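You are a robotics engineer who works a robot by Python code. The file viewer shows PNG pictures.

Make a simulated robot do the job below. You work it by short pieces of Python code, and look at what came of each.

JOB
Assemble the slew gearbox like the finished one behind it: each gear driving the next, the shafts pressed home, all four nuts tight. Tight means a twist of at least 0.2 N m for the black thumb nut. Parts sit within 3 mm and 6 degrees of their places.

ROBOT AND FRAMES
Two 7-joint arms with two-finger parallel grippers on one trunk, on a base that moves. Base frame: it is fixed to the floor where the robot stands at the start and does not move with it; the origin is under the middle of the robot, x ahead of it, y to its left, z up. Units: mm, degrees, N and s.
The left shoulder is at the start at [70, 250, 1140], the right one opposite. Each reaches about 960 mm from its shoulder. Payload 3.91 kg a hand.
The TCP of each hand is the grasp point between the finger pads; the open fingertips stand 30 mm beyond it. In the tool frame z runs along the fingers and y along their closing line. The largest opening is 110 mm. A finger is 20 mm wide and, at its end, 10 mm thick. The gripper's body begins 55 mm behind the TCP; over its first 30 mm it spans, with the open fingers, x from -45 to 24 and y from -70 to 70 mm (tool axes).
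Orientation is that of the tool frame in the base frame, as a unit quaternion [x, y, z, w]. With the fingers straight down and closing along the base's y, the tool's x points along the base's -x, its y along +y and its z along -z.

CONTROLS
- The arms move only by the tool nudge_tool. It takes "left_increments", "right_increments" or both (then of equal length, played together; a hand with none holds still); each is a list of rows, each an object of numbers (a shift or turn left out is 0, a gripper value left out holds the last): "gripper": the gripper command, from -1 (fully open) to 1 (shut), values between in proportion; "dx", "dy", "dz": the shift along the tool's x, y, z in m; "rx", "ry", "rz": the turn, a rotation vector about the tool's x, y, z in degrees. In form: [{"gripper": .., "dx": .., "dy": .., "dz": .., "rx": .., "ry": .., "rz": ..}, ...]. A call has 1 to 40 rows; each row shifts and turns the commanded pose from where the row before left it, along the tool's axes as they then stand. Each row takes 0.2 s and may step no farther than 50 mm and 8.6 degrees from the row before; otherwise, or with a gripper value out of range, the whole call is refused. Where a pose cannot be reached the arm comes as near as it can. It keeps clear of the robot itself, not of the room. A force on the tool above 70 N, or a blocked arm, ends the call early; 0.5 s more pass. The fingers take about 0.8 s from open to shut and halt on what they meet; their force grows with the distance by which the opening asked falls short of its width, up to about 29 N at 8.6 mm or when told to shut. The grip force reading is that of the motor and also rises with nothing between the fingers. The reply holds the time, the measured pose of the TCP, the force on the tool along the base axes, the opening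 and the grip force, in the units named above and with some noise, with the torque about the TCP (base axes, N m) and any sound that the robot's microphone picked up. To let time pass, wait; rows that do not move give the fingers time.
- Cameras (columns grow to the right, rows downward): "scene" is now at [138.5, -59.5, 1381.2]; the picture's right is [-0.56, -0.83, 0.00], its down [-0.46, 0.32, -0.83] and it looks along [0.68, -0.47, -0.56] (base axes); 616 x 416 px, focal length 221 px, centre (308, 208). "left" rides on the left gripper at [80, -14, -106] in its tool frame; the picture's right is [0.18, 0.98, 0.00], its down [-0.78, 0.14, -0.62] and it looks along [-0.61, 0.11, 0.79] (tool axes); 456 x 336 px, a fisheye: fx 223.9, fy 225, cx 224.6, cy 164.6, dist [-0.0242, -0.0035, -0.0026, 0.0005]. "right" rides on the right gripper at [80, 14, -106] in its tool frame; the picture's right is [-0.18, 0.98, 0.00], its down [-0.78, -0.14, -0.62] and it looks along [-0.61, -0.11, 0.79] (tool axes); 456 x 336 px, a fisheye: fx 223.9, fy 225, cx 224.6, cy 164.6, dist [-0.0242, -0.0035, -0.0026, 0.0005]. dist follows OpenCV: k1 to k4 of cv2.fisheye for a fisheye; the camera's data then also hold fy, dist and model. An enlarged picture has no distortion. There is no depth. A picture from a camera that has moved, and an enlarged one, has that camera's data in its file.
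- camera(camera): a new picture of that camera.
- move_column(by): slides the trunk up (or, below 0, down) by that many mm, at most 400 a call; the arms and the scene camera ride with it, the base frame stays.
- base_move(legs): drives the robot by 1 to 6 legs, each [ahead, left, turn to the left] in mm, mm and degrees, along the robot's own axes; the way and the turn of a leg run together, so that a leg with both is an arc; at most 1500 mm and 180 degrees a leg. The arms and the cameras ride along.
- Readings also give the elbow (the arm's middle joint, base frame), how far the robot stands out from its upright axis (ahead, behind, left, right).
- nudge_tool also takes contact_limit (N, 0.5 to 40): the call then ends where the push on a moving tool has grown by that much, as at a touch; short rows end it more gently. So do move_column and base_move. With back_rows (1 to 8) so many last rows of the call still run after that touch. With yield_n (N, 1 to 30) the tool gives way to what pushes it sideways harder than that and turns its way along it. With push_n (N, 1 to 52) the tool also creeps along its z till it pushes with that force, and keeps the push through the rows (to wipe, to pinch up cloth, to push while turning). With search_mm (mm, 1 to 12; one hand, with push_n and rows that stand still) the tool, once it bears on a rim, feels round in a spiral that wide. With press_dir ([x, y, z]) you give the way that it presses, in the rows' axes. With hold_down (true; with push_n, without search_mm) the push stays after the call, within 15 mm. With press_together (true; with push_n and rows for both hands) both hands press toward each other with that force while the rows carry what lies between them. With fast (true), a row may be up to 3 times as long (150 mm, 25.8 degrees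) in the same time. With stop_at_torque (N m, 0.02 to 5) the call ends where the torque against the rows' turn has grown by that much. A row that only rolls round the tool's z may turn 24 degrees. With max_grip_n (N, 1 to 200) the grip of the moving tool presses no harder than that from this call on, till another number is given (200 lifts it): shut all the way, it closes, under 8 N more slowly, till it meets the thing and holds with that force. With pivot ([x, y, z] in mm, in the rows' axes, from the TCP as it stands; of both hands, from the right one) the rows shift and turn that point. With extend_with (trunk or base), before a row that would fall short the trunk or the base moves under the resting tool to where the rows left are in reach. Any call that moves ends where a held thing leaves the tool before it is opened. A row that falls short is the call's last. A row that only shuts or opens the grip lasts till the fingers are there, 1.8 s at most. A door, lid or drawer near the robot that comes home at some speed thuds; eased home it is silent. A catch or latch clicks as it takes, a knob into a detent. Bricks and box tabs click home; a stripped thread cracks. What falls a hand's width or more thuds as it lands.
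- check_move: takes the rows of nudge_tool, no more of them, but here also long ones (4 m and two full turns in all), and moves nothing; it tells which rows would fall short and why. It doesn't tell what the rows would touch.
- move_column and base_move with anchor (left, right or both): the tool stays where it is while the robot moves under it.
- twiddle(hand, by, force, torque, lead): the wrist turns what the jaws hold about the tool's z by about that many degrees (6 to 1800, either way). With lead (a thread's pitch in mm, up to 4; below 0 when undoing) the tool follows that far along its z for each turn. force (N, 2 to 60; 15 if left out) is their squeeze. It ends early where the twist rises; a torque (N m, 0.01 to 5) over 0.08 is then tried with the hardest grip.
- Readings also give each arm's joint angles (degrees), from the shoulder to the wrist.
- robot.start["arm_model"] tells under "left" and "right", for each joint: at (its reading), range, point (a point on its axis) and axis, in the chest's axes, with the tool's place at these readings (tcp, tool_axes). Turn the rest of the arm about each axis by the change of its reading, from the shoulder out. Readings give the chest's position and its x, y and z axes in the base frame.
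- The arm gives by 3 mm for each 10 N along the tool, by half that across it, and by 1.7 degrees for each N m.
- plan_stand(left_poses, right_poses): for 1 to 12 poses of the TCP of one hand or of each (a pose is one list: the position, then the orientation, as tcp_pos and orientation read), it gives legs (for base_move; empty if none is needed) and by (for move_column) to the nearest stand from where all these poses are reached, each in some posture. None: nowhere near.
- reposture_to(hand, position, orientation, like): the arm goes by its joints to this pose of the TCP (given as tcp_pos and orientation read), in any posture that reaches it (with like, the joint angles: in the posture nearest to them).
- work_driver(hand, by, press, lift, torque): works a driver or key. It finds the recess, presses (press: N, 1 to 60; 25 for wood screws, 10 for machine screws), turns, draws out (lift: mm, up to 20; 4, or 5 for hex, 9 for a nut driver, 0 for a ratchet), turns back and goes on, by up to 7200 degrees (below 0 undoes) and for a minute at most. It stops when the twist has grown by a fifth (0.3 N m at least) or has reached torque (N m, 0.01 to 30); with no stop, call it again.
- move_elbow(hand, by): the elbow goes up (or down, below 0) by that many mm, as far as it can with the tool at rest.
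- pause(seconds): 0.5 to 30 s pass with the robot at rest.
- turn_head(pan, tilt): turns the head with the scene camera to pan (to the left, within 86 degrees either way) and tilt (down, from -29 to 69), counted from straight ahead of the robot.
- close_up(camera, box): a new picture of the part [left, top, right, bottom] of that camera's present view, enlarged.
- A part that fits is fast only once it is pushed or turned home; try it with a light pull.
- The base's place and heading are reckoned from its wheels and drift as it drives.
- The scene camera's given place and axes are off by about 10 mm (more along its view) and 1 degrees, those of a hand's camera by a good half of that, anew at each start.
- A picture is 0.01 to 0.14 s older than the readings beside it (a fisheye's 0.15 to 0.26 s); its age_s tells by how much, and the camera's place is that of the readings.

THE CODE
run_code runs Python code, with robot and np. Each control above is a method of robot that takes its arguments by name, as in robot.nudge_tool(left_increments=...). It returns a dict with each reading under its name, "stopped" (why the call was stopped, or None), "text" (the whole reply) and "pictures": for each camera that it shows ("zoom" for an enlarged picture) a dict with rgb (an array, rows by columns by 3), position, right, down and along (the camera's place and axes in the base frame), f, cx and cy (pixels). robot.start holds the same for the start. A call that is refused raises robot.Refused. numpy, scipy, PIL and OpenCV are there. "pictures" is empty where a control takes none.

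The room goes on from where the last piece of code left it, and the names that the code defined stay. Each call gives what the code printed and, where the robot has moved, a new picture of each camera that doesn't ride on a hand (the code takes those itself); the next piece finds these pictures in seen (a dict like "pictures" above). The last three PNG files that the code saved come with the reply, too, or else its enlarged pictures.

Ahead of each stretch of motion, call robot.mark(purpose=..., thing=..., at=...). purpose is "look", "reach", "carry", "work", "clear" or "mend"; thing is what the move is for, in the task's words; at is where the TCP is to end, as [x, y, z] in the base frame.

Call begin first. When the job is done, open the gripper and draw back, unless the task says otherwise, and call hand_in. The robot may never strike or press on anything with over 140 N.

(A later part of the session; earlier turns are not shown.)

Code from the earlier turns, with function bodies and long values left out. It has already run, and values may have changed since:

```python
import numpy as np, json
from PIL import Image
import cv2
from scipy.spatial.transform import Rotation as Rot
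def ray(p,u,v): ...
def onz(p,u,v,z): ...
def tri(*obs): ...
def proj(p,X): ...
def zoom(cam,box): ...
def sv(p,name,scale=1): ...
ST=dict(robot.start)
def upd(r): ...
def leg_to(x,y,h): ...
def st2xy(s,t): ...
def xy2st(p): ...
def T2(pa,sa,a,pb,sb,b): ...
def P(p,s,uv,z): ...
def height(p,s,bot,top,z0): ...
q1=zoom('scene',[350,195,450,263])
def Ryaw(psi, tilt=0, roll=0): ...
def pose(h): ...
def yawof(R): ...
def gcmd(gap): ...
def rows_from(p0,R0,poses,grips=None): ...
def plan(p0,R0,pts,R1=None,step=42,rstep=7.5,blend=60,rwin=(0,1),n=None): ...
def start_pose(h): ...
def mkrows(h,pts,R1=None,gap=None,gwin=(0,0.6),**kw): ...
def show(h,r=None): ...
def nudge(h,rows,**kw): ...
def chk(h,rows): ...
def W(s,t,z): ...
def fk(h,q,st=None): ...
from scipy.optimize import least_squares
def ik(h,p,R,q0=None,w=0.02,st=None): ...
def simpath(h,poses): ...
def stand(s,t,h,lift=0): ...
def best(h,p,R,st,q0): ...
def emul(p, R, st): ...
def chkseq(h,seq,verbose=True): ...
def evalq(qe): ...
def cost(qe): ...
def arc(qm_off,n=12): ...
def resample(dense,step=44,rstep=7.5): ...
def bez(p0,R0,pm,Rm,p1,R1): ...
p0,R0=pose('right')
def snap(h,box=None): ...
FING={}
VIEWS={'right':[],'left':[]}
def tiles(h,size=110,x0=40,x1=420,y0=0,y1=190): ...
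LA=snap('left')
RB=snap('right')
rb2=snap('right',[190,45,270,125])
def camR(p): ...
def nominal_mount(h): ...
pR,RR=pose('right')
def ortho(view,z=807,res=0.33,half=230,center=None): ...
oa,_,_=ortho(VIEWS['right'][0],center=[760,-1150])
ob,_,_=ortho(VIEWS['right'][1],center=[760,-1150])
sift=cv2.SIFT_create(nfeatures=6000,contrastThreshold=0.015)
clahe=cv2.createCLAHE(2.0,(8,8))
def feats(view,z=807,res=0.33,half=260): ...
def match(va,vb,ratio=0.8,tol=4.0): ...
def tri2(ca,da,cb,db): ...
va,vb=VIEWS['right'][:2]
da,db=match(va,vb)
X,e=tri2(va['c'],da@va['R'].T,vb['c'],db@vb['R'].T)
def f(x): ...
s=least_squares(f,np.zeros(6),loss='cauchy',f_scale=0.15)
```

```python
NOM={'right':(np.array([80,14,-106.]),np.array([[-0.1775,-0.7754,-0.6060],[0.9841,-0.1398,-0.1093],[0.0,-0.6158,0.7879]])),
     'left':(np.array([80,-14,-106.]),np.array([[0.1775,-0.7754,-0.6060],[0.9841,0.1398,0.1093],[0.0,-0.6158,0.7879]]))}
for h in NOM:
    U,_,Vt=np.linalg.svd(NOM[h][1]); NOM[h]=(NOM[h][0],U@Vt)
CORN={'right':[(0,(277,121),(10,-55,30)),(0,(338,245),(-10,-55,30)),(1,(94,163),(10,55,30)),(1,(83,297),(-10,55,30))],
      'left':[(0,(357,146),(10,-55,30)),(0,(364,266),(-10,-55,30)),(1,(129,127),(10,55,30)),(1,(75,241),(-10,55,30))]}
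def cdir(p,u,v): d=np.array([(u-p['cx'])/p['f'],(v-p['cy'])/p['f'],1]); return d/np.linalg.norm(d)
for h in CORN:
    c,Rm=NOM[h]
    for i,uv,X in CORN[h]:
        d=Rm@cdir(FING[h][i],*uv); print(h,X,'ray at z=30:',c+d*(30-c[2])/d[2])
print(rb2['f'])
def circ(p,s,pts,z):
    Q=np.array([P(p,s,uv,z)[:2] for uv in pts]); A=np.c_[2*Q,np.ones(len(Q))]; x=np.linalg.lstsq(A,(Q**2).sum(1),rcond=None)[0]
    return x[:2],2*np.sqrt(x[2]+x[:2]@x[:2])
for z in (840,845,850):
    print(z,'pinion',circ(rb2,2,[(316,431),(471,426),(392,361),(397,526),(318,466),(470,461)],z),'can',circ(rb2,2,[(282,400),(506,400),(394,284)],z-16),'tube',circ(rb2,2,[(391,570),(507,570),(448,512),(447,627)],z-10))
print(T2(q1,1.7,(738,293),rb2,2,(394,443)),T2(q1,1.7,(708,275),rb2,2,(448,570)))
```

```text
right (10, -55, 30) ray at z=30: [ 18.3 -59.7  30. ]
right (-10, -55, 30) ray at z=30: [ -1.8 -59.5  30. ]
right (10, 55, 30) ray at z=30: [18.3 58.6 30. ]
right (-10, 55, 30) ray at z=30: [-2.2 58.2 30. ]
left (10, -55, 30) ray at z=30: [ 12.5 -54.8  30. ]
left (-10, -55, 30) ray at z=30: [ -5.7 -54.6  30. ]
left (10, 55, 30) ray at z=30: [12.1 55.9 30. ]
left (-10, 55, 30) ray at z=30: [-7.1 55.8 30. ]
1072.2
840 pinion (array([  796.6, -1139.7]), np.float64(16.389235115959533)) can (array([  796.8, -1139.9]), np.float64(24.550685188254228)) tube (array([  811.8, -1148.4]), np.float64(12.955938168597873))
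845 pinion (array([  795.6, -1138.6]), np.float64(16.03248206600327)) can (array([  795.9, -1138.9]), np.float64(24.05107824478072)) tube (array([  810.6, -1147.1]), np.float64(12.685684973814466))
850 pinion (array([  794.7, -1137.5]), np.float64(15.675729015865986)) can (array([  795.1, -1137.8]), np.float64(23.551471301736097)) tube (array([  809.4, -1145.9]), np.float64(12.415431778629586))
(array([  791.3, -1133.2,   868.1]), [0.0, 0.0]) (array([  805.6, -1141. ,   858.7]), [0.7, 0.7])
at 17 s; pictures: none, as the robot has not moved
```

```python
FING2={'right':[snap('right',[150,110,220,180]),snap('right',[225,95,295,165])],'left':[snap('left',[150,100,220,170]),snap('left',[230,115,300,185])]}
FG2={'right':ST['right_finger_gap'],'left':ST['left_finger_gap']}; print(FG2)
def en(p): 
    return cv2.resize(p['rgb'],None,fx=2,fy=2,interpolation=cv2.INTER_CUBIC)
Image.fromarray(np.hstack([en(p)[:700] for p in FING2['right']])).save('a.png')
Image.fromarray(np.hstack([en(p)[150:850] for p in FING['right']])).save('b.png')
```

```text
{'right': 34.7, 'left': 40.4}
at 17 s; pictures: a.png, b.png
```

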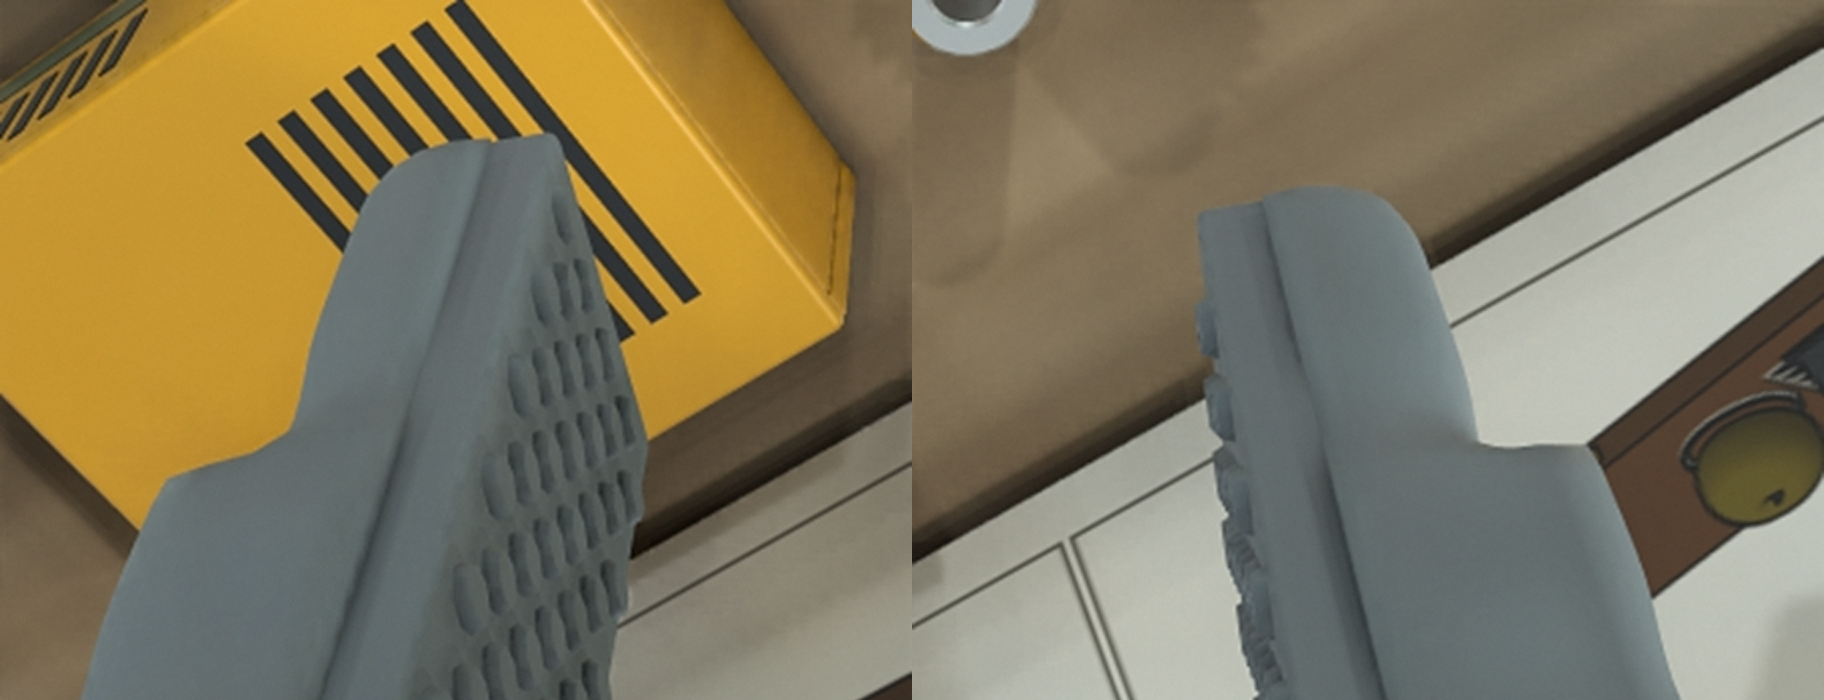

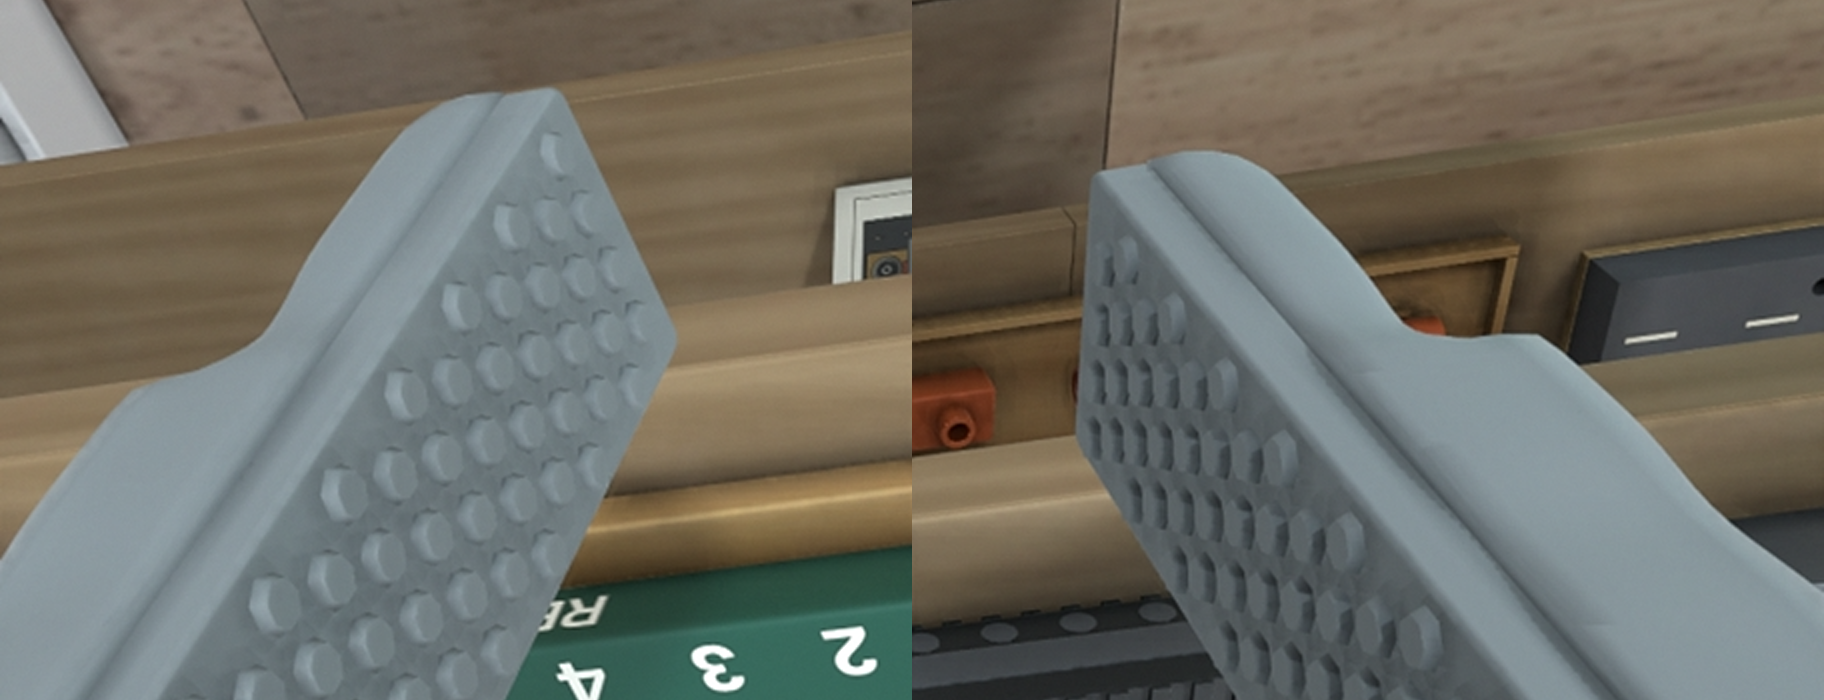

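```python
def cd2(p,u,v): return cdir(p,(u+.5)/2-.5,(v+.5)/2-.5)
F1,F2=FING['right'],FING2['right']
obs=[('near',-1,34.7,cd2(F2[0],555,135)),('gro',-1,34.7,cd2(F2[0],492,141)),('sho',-1,34.7,cd2(F2[0],171,479)),('far',-1,34.7,cd2(F2[0],648,445)),
('near',1,34.7,cd2(F2[1],288,212)),('gro',1,34.7,cd2(F2[1],351,203)),('sho',1,34.7,cd2(F2[1],680,446)),
('near',-1,110.1,cd2(F1[0],554,238)),('gro',-1,110.1,cd2(F1[0],503,243)),('sho',-1,110.1,cd2(F1[0],136,539)),('far',-1,110.1,cd2(F1[0],677,488)),
('near',1,110.1,cd2(F1[1],182,323)),('gro',1,110.1,cd2(F1[1],236,312)),('sho',1,110.1,cd2(F1[1],625,485)),('far',1,110.1,cd2(F1[1],166,593))]
dimL=[(555,153),(514,227),(464,307),(408,395),(347,493),(278,604)]; dimR=[(1122,259),(1168,319),(1220,385),(1277,459),(1342,542),(1416,641)]
for i,(u,v) in enumerate(dimL): obs.append((('dL',i),-1,110.1,cd2(F1[0],u,v+150)))
for i,(u,v) in enumerate(dimR): obs.append((('dR',i),1,110.1,cd2(F1[1],u-912,v+150)))
def fing_res(x,obs,h):
    c=NOM[h][0]+x[:3]; Rm=Rot.from_rotvec(np.radians(x[3:6])).as_matrix()@NOM[h][1]
    w,a,xg,b,zg,xs,cs,zs,xd,yd,z1,z2,dz,xd2=x[6:20]; out=[]
    for k,sg,g,d in obs:
        if k=='near': X=[w/2,sg*(g/2+a),30]
        elif k=='far': X=[-w/2,sg*(g/2+a),30]
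        elif k=='gro': X=[xg,sg*(g/2+b),zg]
        elif k=='sho': X=[xs,sg*(g/2+cs),zs]
        else: X=[xd if k[0]=='dL' else xd2,sg*(g/2+yd),(z1 if k[0]=='dL' else z2)-dz*k[1]]
        v=np.array(X)-c; dd=Rm@d; out+=list(v-dd*(v@dd))
    return np.r_[out,0.01*x[:3],0.1*x[3:6],1.0*yd]
x0=np.r_[np.zeros(6),19,0.5,9.5,4,30,10,15,5,7,0,27,25,5,7]
s=least_squares(fing_res,x0,args=(obs,'right')); 
with np.printoptions(precision=2): print(s.x[:6],s.x[6:],np.abs(s.fun[:-7]).max(),s.fun[:-7].std()); print(np.sqrt(np.diag(np.linalg.inv(s.jac.T@s.jac)))[:6]*0.08)
FX={'right':s.x}
```

```text
[-11.07  -0.35   6.6   -0.08  -0.27  -0.1 ] [19.49  1.05 10.05  4.25 29.63 10.   14.91  0.9   7.86 -0.01 24.7  20.64
  8.35  8.26] 0.14073316354946996 0.04512789942356345
[0.32 0.2  0.27 0.07 0.13 0.04]
at 17 s; pictures: none, as the robot has not moved
```

```python
MOUNT={'right':(NOM['right'][0]+s.x[:3],Rot.from_rotvec(np.radians(s.x[3:6])).as_matrix()@NOM['right'][1]),'left':NOM['left']}
def toolof(p):
    h=p['hand']; Rt=camR(p.get('raw',p))@NOM[h][1].T; return np.array(p.get('raw',p)['position'],float)-Rt@NOM[h][0],Rt
def fix(p,tool=None):
    h=p['hand']; pt,Rt=toolof(p) if tool is None else tool
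    q=dict(p); q['raw']=p.get('raw',p); Rc=Rt@MOUNT[h][1]
    q['position']=pt+Rt@MOUNT[h][0]; q['right'],q['down'],q['along']=Rc[:,0],Rc[:,1],Rc[:,2]; return q
def campose(v,mode):
    h=v['full']['hand']; pt,Rt=toolof(v['full'])
    if mode=='tcp': pt=v['tcp'][0]
    return pt+Rt@MOUNT[h][0],Rt@MOUNT[h][1]
for mode in ('cam','tcp'):
    ca,Ra=campose(va,mode); cb,Rb=campose(vb,mode)
    X,e=tri2(ca,da@Ra.T,cb,db@Rb.T); print(mode,np.percentile(e,[10,50,90]),np.sort(X[:,2])[:25])
print(toolof(va['full'])[0]-va['tcp'][0],toolof(vb['full'])[0]-vb['tcp'][0])
g=fix(rb2)
for z in (835,840,845):
    print(z,'pinion',circ(g,2,[(316,431),(471,426),(392,361),(397,526),(318,466),(470,461)],z),'can',circ(g,2,[(282,400),(506,400),(394,284)],z-16),'tube',circ(g,2,[(391,570),(507,570),(448,512),(447,627)],z-10), 'canbottom front',P(g,2,(394,234),z-38))
```

```text
cam [-1.5 -0.7 -0.3] [794.1 797.3 797.6 799.4 800.2 802.1 803.  803.  804.1 804.2 807.3 807.7
 808.  808.7 808.7 809.5 809.5 810.4 811.7 813.1 814.5 815.6 816.2 817.3
 819. ]
tcp [-1.4 -0.1  1. ] [794.8 794.8 795.  800.1 800.9 802.4 803.5 803.5 804.5 804.7 807.1 807.4
 807.9 809.3 809.3 809.6 809.9 809.9 812.1 812.4 813.5 815.2 815.9 816.1
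 817.4]
[2.1 0.3 0.4] [ 1.7 -0.5 -1.7]
835 pinion (array([  805.7, -1147.1]), np.float64(16.29832771603329)) can (array([  805.9, -1147.4]), np.float64(24.412687399323644)) tube (array([  820.9, -1155.8]), np.float64(12.895835753311374)) canbottom front [  797.9 -1137.8   797. ]
840 pinion (array([  804.7, -1146. ]), np.float64(15.940965925581487)) can (array([  805.1, -1146.3]), np.float64(23.912502846000105)) tube (array([  819.7, -1154.5]), np.float64(12.62495671636797)) canbottom front [  797.3 -1137.    802. ]
845 pinion (array([  803.8, -1144.9]), np.float64(15.58360413473986)) can (array([  804.2, -1145.3]), np.float64(23.41231829266885)) tube (array([  818.5, -1153.2]), np.float64(12.354077678755816)) canbottom front [  796.6 -1136.2   807. ]
at 17 s; pictures: none, as the robot has not moved
```

```python
def start_pose(h):
    p,Rt=toolof(snap(h)); return p,Rot.from_matrix(Rt)
def show(h,r=None):
    p,R=start_pose(h); z=R.as_matrix()[:,2]
    with np.printoptions(precision=2):
        print(h,'t',ST['t'],'pos',p,'rd-cam',np.array(ST[h+'_tcp_pos'])-p,'yaw %.2f'%yawof(R),'lean',np.degrees(z[:2]),'F',ST[h+'_force'],'T',ST[h+'_torque'],'gap',ST[h+'_finger_gap'],'gf',ST[h+'_gripper_force'],'stopped:',ST['stopped'])
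def addview(h,name,**kw):
    v=dict(name=name,tiles=tiles(h),full=snap(h),tcp=pose(h)); feats(v,**kw); VIEWS[h].append(v); return v
def look(h,X,size=60,name=None,scale=2):
    f=fix(snap(h)); u,v=proj(f,X)[0]
    u=np.clip(u,size/2,456-size/2); v=np.clip(v,size/2,336-size/2)
    z=fix(snap(h,[u-size/2,v-size/2,u+size/2,v+size/2]))
    if name: sv(z,name,scale)
    return z
def go(h,pts,R1=None,gap=None,kw={},**k):
    rows=mkrows(h,pts,R1,gap,**k)
    r=robot.check_move(**{h+'_increments':rows})
    if not r['text'].startswith('every'): print('NOT MOVED:',r['text']); return None
    return nudge(h,rows,**kw)
go('right',[[805,-1146.3,893]],Ryaw(-35),gap=28)
vc=addview('right','C')
g2=look('right',[805,-1146.3,839],60,'a.png')
```

```text
right t 17.9 pos [  804.06 -1148.26   892.72] rd-cam [-1.36 -0.04 -0.22] yaw -35.19 lean [-0.19 -0.01] F [-0.2, 0.4, 0.6] T [0.0, 0.03, 0.0] gap 27.7 gf 0.1 stopped: None
at 18 s; pictures: scene, a.png
```

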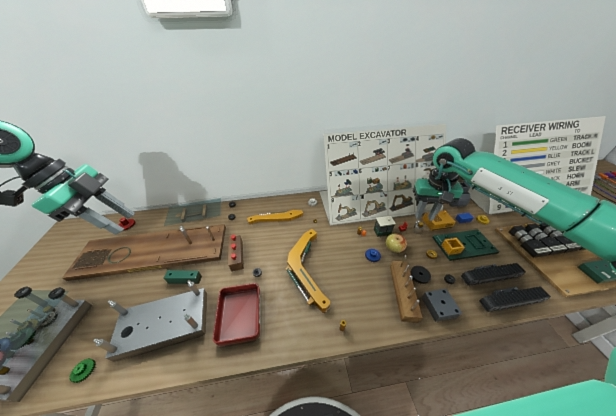

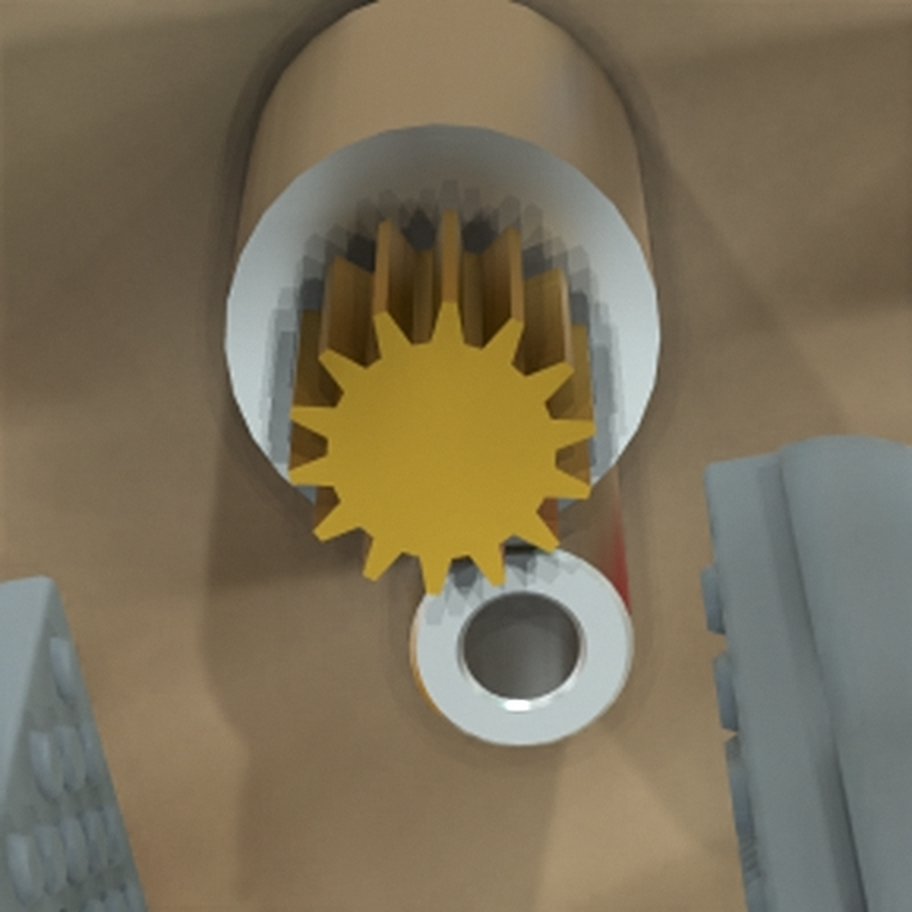

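```python
def pairs_for(h,idx):
    out=[]
    V=VIEWS[h]
    for a in idx:
        for b in idx:
            if a<b:
                da,db=match(V[a],V[b],tol=5)
                if len(da)>8: out.append((a,b,da,db))
    return out
PR=pairs_for('right',[0,1,2]); print([(a,b,len(da)) for a,b,da,db in PR])
for mode in ('cam','tcp'):
    for a,b,da,db in PR:
        ca,Ra=campose(VIEWS['right'][a],mode); cb,Rb=campose(VIEWS['right'][b],mode)
        X,e=tri2(ca,da@Ra.T,cb,db@Rb.T); 
        with np.printoptions(precision=2): print(mode,a,b,np.percentile(e,[10,30,50,70,90]))
        def f(x):
            X,e=tri2(ca,da@Ra.T,cb+x[:3],db@Rb.T@Rot.from_rotvec(np.radians(x[3:])).as_matrix().T); return np.r_[e,0.02*x[:3],0.2*x[3:]]
        s=least_squares(f,np.zeros(6),loss='cauchy',f_scale=0.1)
        with np.printoptions(precision=2): print('    fit',s.x,np.median(np.abs(s.fun)))
tips=[(450,300),(522,319),(572,367),(594,428),(589,490),(554,549),(499,584),(432,595),(369,578),(316,537),(290,477),(292,413),(323,353),(380,312)]
for z in (836,839,842): print(z,circ(g2,2,tips,z),circ(g2,2,[(226,335),(660,330),(442,124),(290,185),(595,185)],z-16),circ(g2,2,[(410,648),(633,646),(520,746),(560,553)],z-10))
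print(T2(g,2,(394,443),g2,2,(441,450)),T2(g,2,(448,570),g2,2,(521,647)),T2(g,2,(394,284),g2,2,(442,124)))
```

```text
[(0, 1, 128), (0, 2, 88), (1, 2, 598)]
cam 0 1 [-1.52 -0.88 -0.74 -0.57 -0.28]
    fit [-158.68   30.6    97.74    0.      0.     -0.  ] 8.118966126185078e-05
cam 0 2 [-1.39 -0.92 -0.71 -0.37  0.73]
    fit [-151.97   32.11  168.49    0.     -0.     -0.  ] 9.949751536185539e-05
cam 1 2 [-1.58 -0.95 -0.68 -0.3   1.95]
    fit [ 6.71  1.52 70.77  0.   -0.    0.  ] 6.0658895459105285e-06
tcp 0 1 [-1.39 -1.07 -0.07  0.28  1.01]
    fit [-159.05   29.8    95.61    0.      0.     -0.  ] 8.237753645952706e-05
tcp 0 2 [-0.8  -0.43 -0.21 -0.06  0.6 ]
    fit [-152.73   31.86  168.31    0.     -0.     -0.  ] 9.9561435357907e-05
tcp 1 2 [-0.93 -0.32 -0.11  0.18  1.45]
    fit [ 6.34  2.06 72.71  0.   -0.    0.  ] 6.432292987708474e-06
836 (array([  804. , -1146.7]), np.float64(16.349993359889705)) (array([  804.4, -1147. ]), np.float64(24.565290926471437)) (array([  818.9, -1155.2]), np.float64(12.896463664233366))
839 (array([  803. , -1145.7]), np.float64(16.036109099176905)) (array([  803.5, -1146.2]), np.float64(24.13749244107883)) (array([  817.7, -1154.2]), np.float64(12.663770334774474))
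842 (array([  802.1, -1144.8]), np.float64(15.722224838012764)) (array([  802.7, -1145.3]), np.float64(23.70969395579701)) (array([  816.6, -1153.1]), np.float64(12.43107700587286))
(array([  806.6, -1148.8,   828. ]), [0.4, 0.4]) (array([  822.9, -1158.4,   815.7]), [0.4, 0.4]) (array([  799.6, -1141.1,   805.5]), [0.9, 0.9])
at 18 s; pictures: none, as the robot has not moved
```

```python
def angerr(ca,da,cb,db):
    b=(cb-ca)/np.linalg.norm(cb-ca); na=np.cross(b,da); nb=np.cross(b,db)
    return np.sum(na*db,1)/np.sqrt(np.sum(na**2,1)+np.sum(nb**2,1))*1000
for mode in ('cam','tcp'):
    for a,b,da,db in PR:
        ca,Ra=campose(VIEWS['right'][a],mode); cb,Rb=campose(VIEWS['right'][b],mode)
        def f(x):
            return np.r_[angerr(ca,da@Ra.T,cb+x[:3],db@Rb.T@Rot.from_rotvec(np.radians(x[3:])).as_matrix().T),0.2*x[:3],0.5*x[3:]]
        s=least_squares(f,np.zeros(6),loss='cauchy',f_scale=0.5)
        with np.printoptions(precision=2): print(mode,a,b,'before',np.median(np.abs(f(np.zeros(6)))).round(2),'fit',s.x,np.median(np.abs(s.fun)).round(2))
```

```text
cam 0 1 before 1.32 fit [ 0.76  1.48  0.93 -0.03  0.17 -0.23] 0.23
cam 0 2 before 1.52 fit [ 0.74  1.76  0.42 -0.26 -0.04 -0.17] 0.25
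cam 1 2 before 2.35 fit [ 1.33 -0.63 -0.06  0.01 -0.17  0.09] 0.22
tcp 0 1 before 1.44 fit [-0.29  0.8  -0.76 -0.02  0.18 -0.23] 0.22
tcp 0 2 before 0.63 fit [ 0.21  1.46 -0.   -0.26 -0.04 -0.17] 0.25
tcp 1 2 before 0.88 fit [ 0.81 -0.15 -0.05  0.01 -0.17  0.09] 0.22
at 18 s; pictures: none, as the robot has not moved
```

```python
go('right',[[803,-1145.7,858.5]],Ryaw(-35),kw=dict(contact_limit=6))
g3=look('right',[803,-1145.7,835],70,'a.png')
```

```text
right t 19.7 pos [  801.14 -1145.5    859.53] rd-cam [-1.14  0.6   0.47] yaw -35.23 lean [-0.18 -0.01] F [0.2, 1.1, -0.2] T [0.04, 0.0, 0.03] gap 27.7 gf 0.1 stopped: None
at 20 s; pictures: scene, a.png
```

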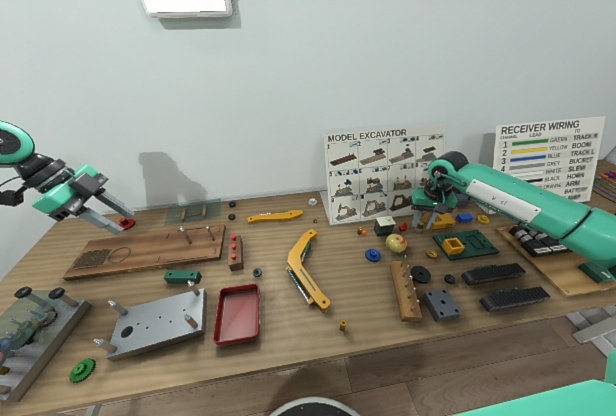

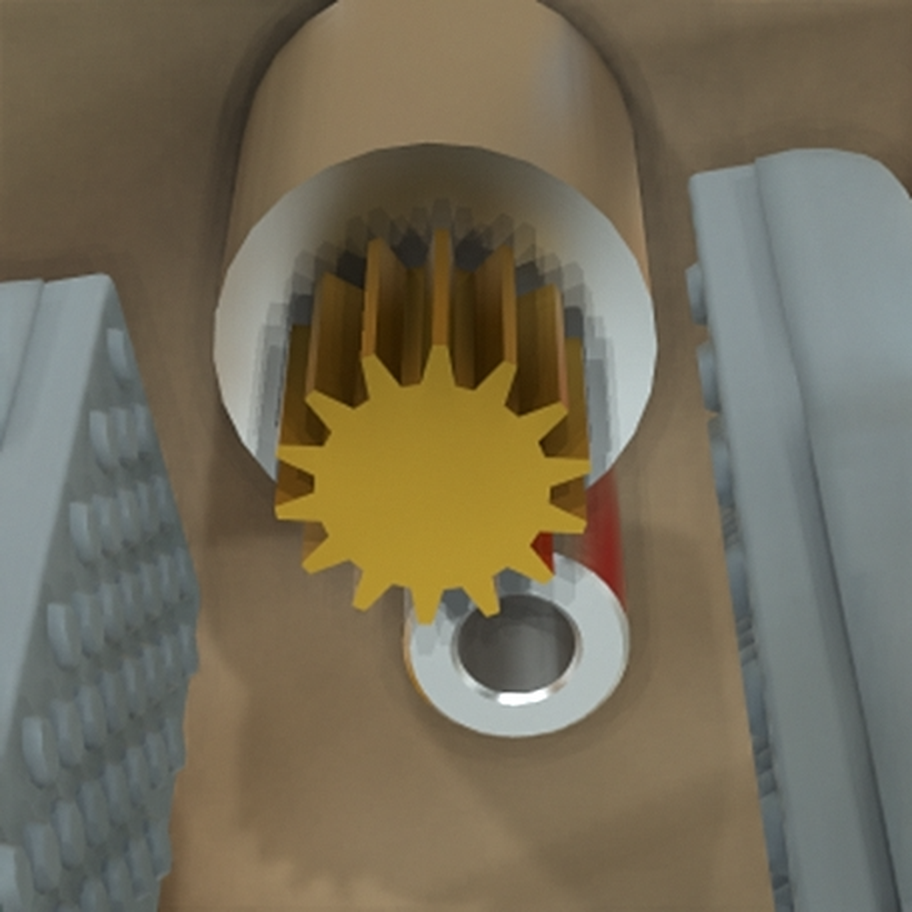

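```python
def intool(p):
    h=p['hand']; q=dict(p); q['position']=MOUNT[h][0]; Rc=MOUNT[h][1]; q['right'],q['down'],q['along']=Rc[:,0],Rc[:,1],Rc[:,2]; return q
def circD(p,s,pts,D,z0):
    from scipy.optimize import brentq
    z=brentq(lambda z:circ(p,s,pts,z)[1]-D,z0-40,z0+40); return np.r_[circ(p,s,pts,z)[0],z]
tips=[(440,345),(510,364),(564,404),(589,466),(585,526),(549,580),(493,613),(425,624),(359,608),(306,568),(276,513),(278,450),(310,396),(368,355)]
can=[(214,345),(656,345),(434,142),(290,190),(580,192)]
with np.printoptions(precision=2):
    print('pinion tool',circD(intool(g3),2,tips,16,20),'world',circD(g3,2,tips,16,839))
    print('can tool',circD(intool(g3),2,can,24,35),'world',circD(g3,2,can,24,825))
```

```text
pinion tool [-1.27 -0.22 22.92] world [  802.01 -1146.45   836.54]
can tool [-1.4  -0.2  37.83] world [  802.06 -1146.48   821.71]
at 20 s; pictures: none, as the robot has not moved
```

```python
nudge('right',[dict(dx=-0.001,dy=-0.0002,dz=0.0045),dict()])
nudge('right',[dict(gripper=1.0)])
g4=look('right',[802,-1146.5,832],70,'a.png')
```

```text
right t 20.2 pos [  802.68 -1146.17   853.84] rd-cam [ 0.42 -0.33  1.36] yaw -35.25 lean [-0.14 -0.09] F [-0.5, 0.7, -0.1] T [-0.02, -0.03, 0.02] gap 27.7 gf 0.1 stopped: None
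right t 20.8 pos [  803.05 -1146.28   855.84] rd-cam [-1.25  0.18  0.56] yaw -35.21 lean [ 0.36 -0.28] F [0.6, -0.3, 3.6] T [0.03, 0.04, 0.01] gap 12.1 gf 28.5 stopped: None
at 21 s; pictures: scene, a.png
```

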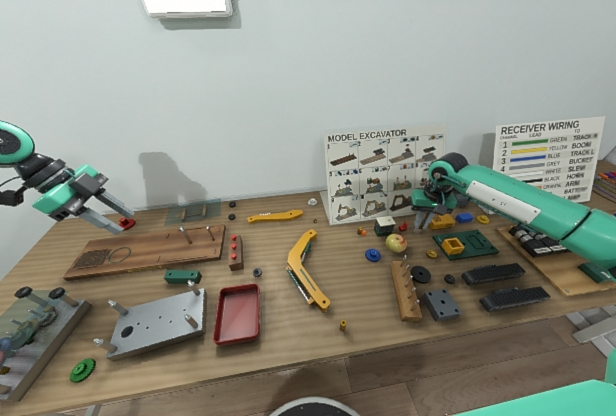

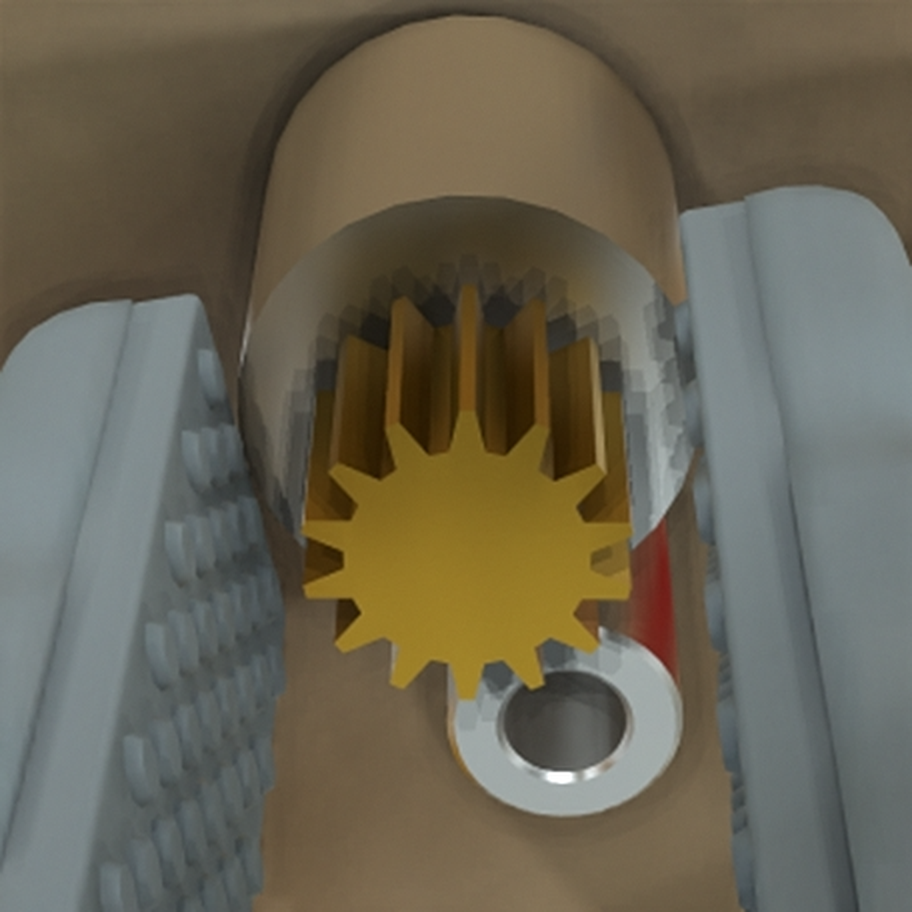

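```python
g4=look('right',[802,-1146.5,832],70,'a.png'); print(g4['age_s']); show('right')
```

```text
0.205
right t 20.8 pos [  803.05 -1146.28   855.84] rd-cam [-1.25  0.18  0.56] yaw -35.21 lean [ 0.36 -0.28] F [0.6, -0.3, 3.6] T [0.03, 0.04, 0.01] gap 12.1 gf 28.5 stopped: None
at 21 s; pictures: a.png
```

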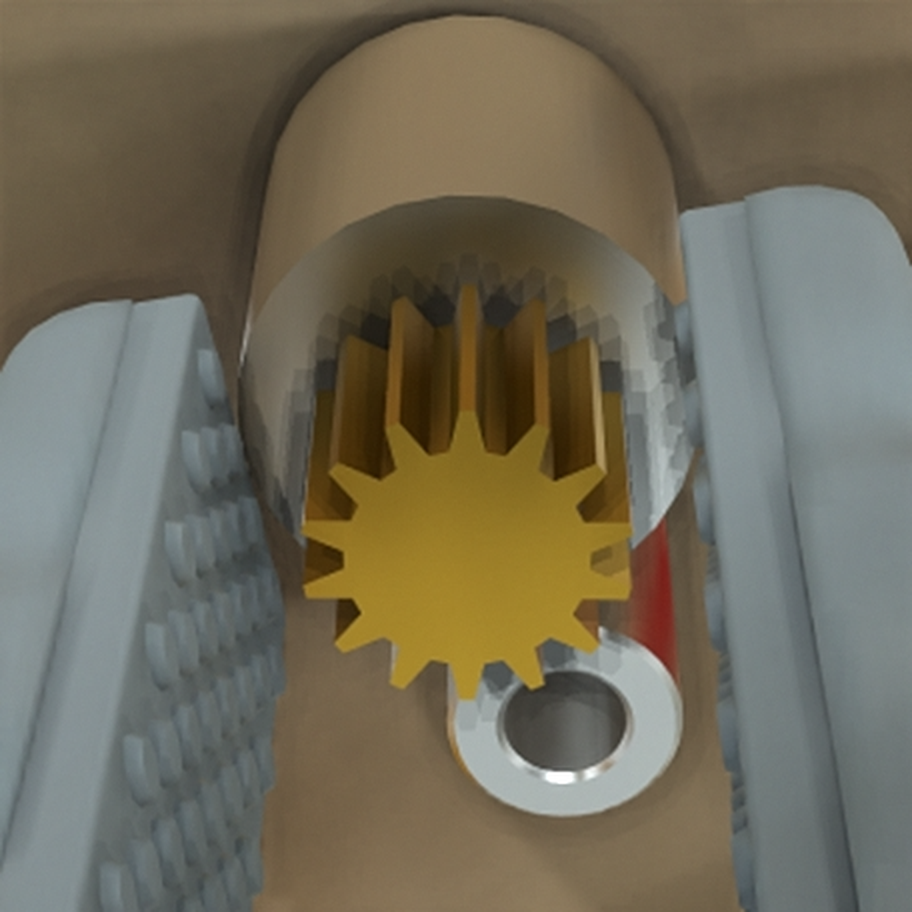

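```python
def go(h,pts,R1=None,gap=None,kw={},still=2,**k):
    rows=mkrows(h,pts,R1,gap,**k)
    rows=rows+[dict()]*min(still,40-len(rows))
    r=robot.check_move(**{h+'_increments':rows})
    if not r['text'].startswith('every'): print('NOT MOVED:',r['text']); return None
    return nudge(h,rows,**kw)
robot.mark(purpose='carry',thing='motor into the big hole of the base',at=[850,-311,862])
p,R=start_pose('right'); xt=R.apply([1,0,0])
go('right',[p+[0,0,35]+2.5*xt,p+[0,0,125]+40*xt],Ryaw(-35),blend=15)
g5=snap('right',[150,20,310,180]); sv(g5,'a.png',2)
```

```text
right t 22.6 pos [  772.11 -1120.69   980.24] rd-cam [-1.51 -1.11  1.56] yaw -34.71 lean [-0.31  0.04] F [0.2, 0.0, -0.1] T [0.01, 0.0, 0.0] gap 12.0 gf 29.1 stopped: None
at 23 s; pictures: scene, a.png
```

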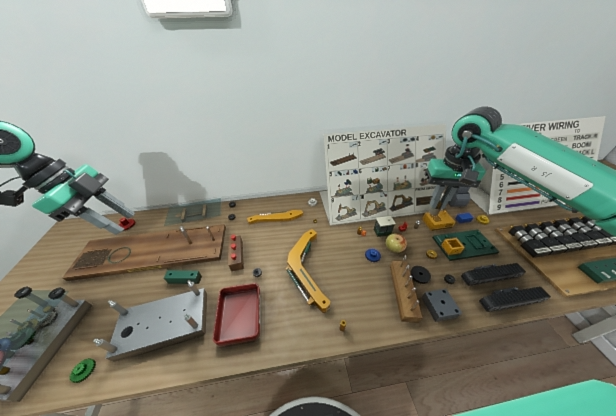

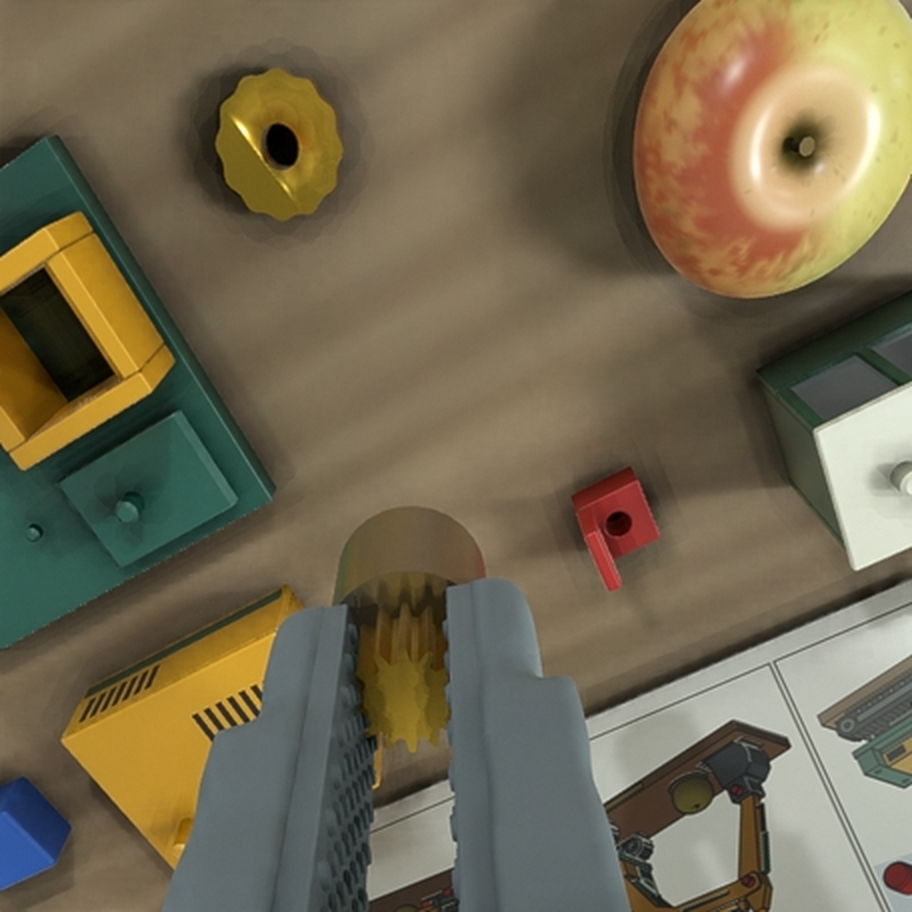

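```python
a=zoom('scene',[385,205,445,245]); sv(a,'a.png',1.3)
tg=st2xy(650,-365); lg=leg_to(tg[0],tg[1],-5); print(tg,lg)
r=upd(robot.base_move(legs=[lg])); print(r['text'])
```

```text
[ 331.8 -389.3] [-72.36124935163156, 150.32120148856112, 10.9]
t: 24.4
left_tcp_pos: [934.6, -93.5, 1029.5]
left_orientation: [0.749, 0.625, -0.169, 0.137]
left_force: [-0.4, 0.0, -0.9]
left_torque: [-0.01, -0.02, 0.0]
left_finger_gap: 40.4
left_gripper_force: 0.1
left_joint angles: [75.6, 63.2, -61.5, 97.2, 107.8, -94.1, -59.1]
left_elbow: [650.4, 184.0, 1102.6]
right_tcp_pos: [822.6, -878.1, 981.2]
right_orientation: [0.211, 0.978, -0.002, -0.001]
right_force: [-0.2, 1.2, -1.1]
right_torque: [-0.02, -0.02, 0.02]
right_finger_gap: 12.0
right_gripper_force: 29.2
right_joint angles: [66.9, 69.5, -56.5, 104.6, -94.9, 103.3, -128.9]
right_elbow: [488.5, -1022.5, 1090.0]
trunk travel left (down, up): [-576.0, 364.0]
robot x, y, heading: [331.4, -384.0, -5.5]
stands out: [635.0, 290.0, 680.0, 698.0]
chest position: [334.5, -385.3, 1141.1]
chest axes: [[0.9954, -0.0957, -0.0029], [0.0957, 0.9954, -0.0007], [0.003, 0.0005, 1.0]]
head pan, tilt: [-10.1, 41.9]
at 24 s; pictures: scene, a.png
```

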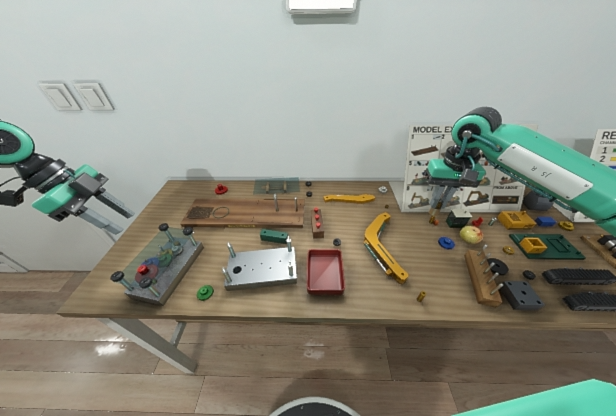

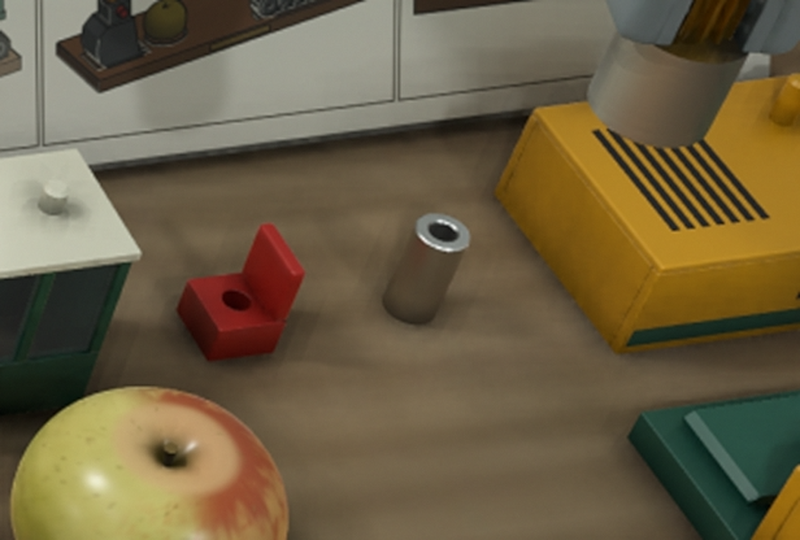

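```python
upd(robot.pause(seconds=0.5))
S4=robot.camera(camera='scene')['pictures']['scene']
LB=snap('left'); sv(LB,'a.png',2)
vl=addview('left','B')
b4=zoom('scene',[212,228,312,296]); sv(b4,'b.png',1.7)
RD=snap('right'); sv(RD,'c.png',2)
vr=addview('right','D')
```

```text
at 25 s; pictures: scene, a.png, b.png, c.png
```

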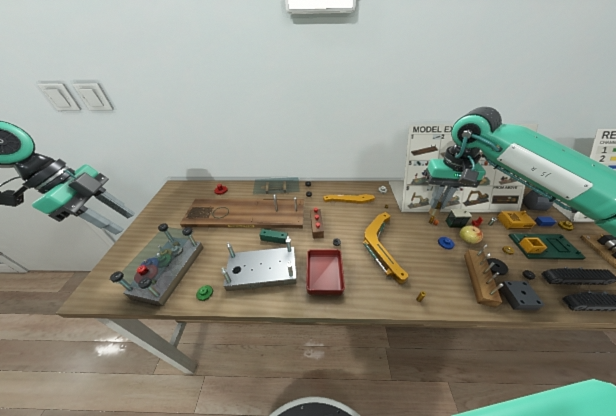

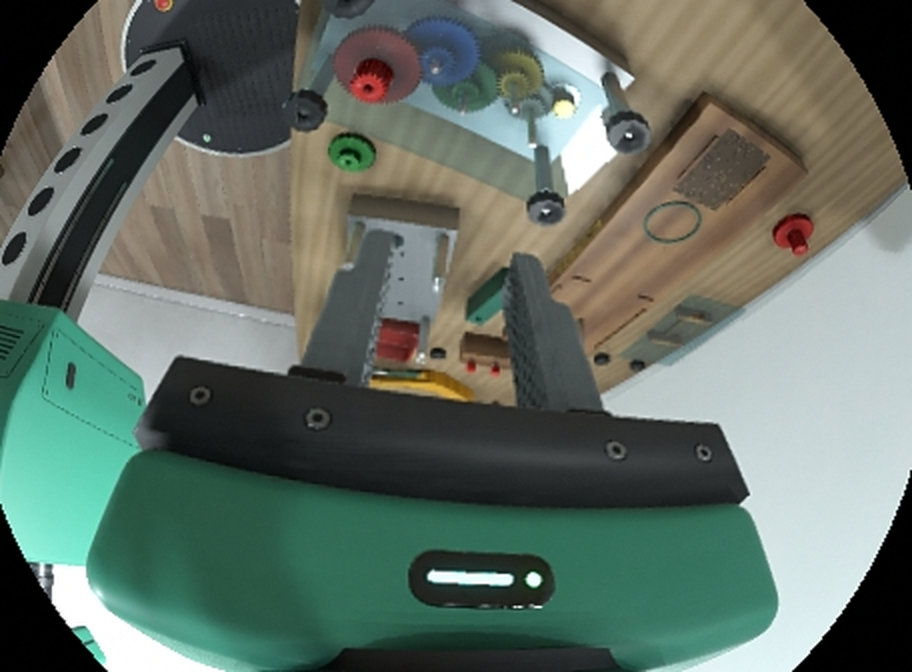

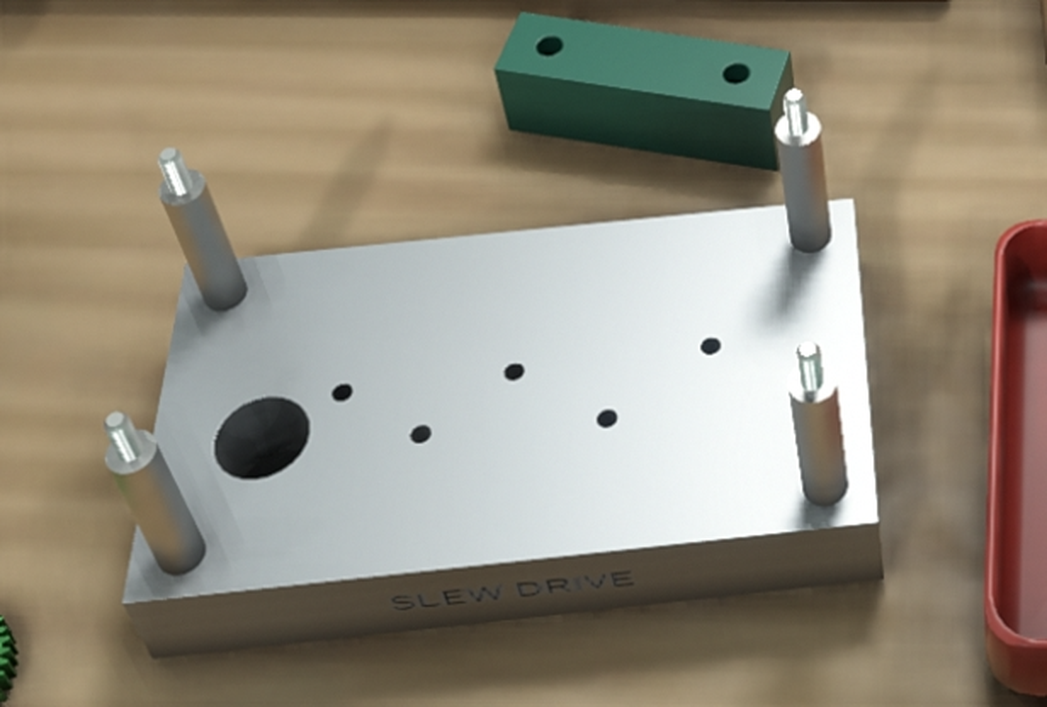

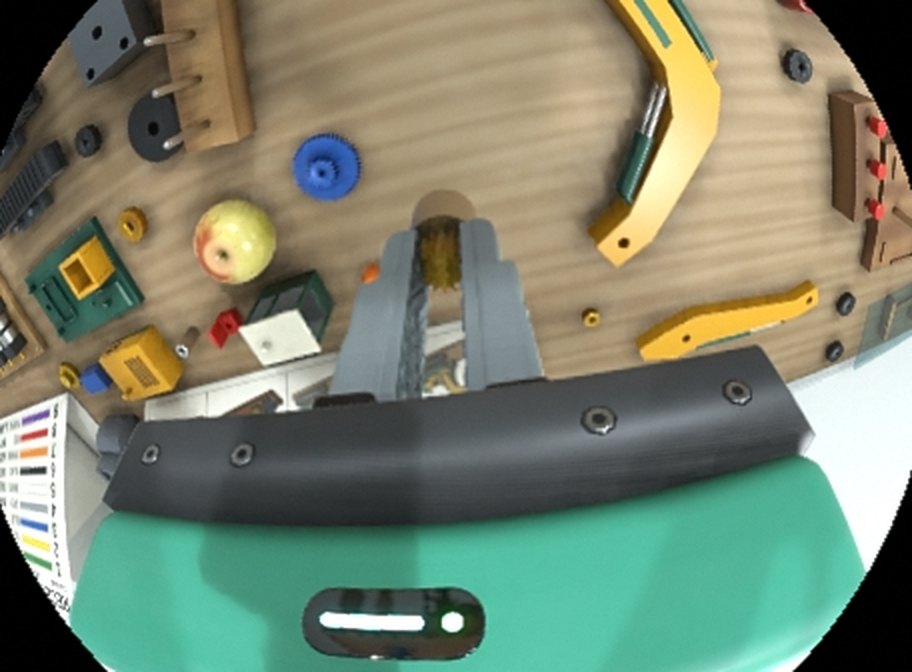

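```python
lm2=snap('left',[150,0,330,115]); sv(lm2,'a.png',2.2)
l3=snap('left',[280,30,430,200]); sv(l3,'b.png',2)
r3_=snap('right',[15,150,115,250]); sv(r3_,'c.png',2)
```

```text
at 25 s; pictures: a.png, b.png, c.png
```

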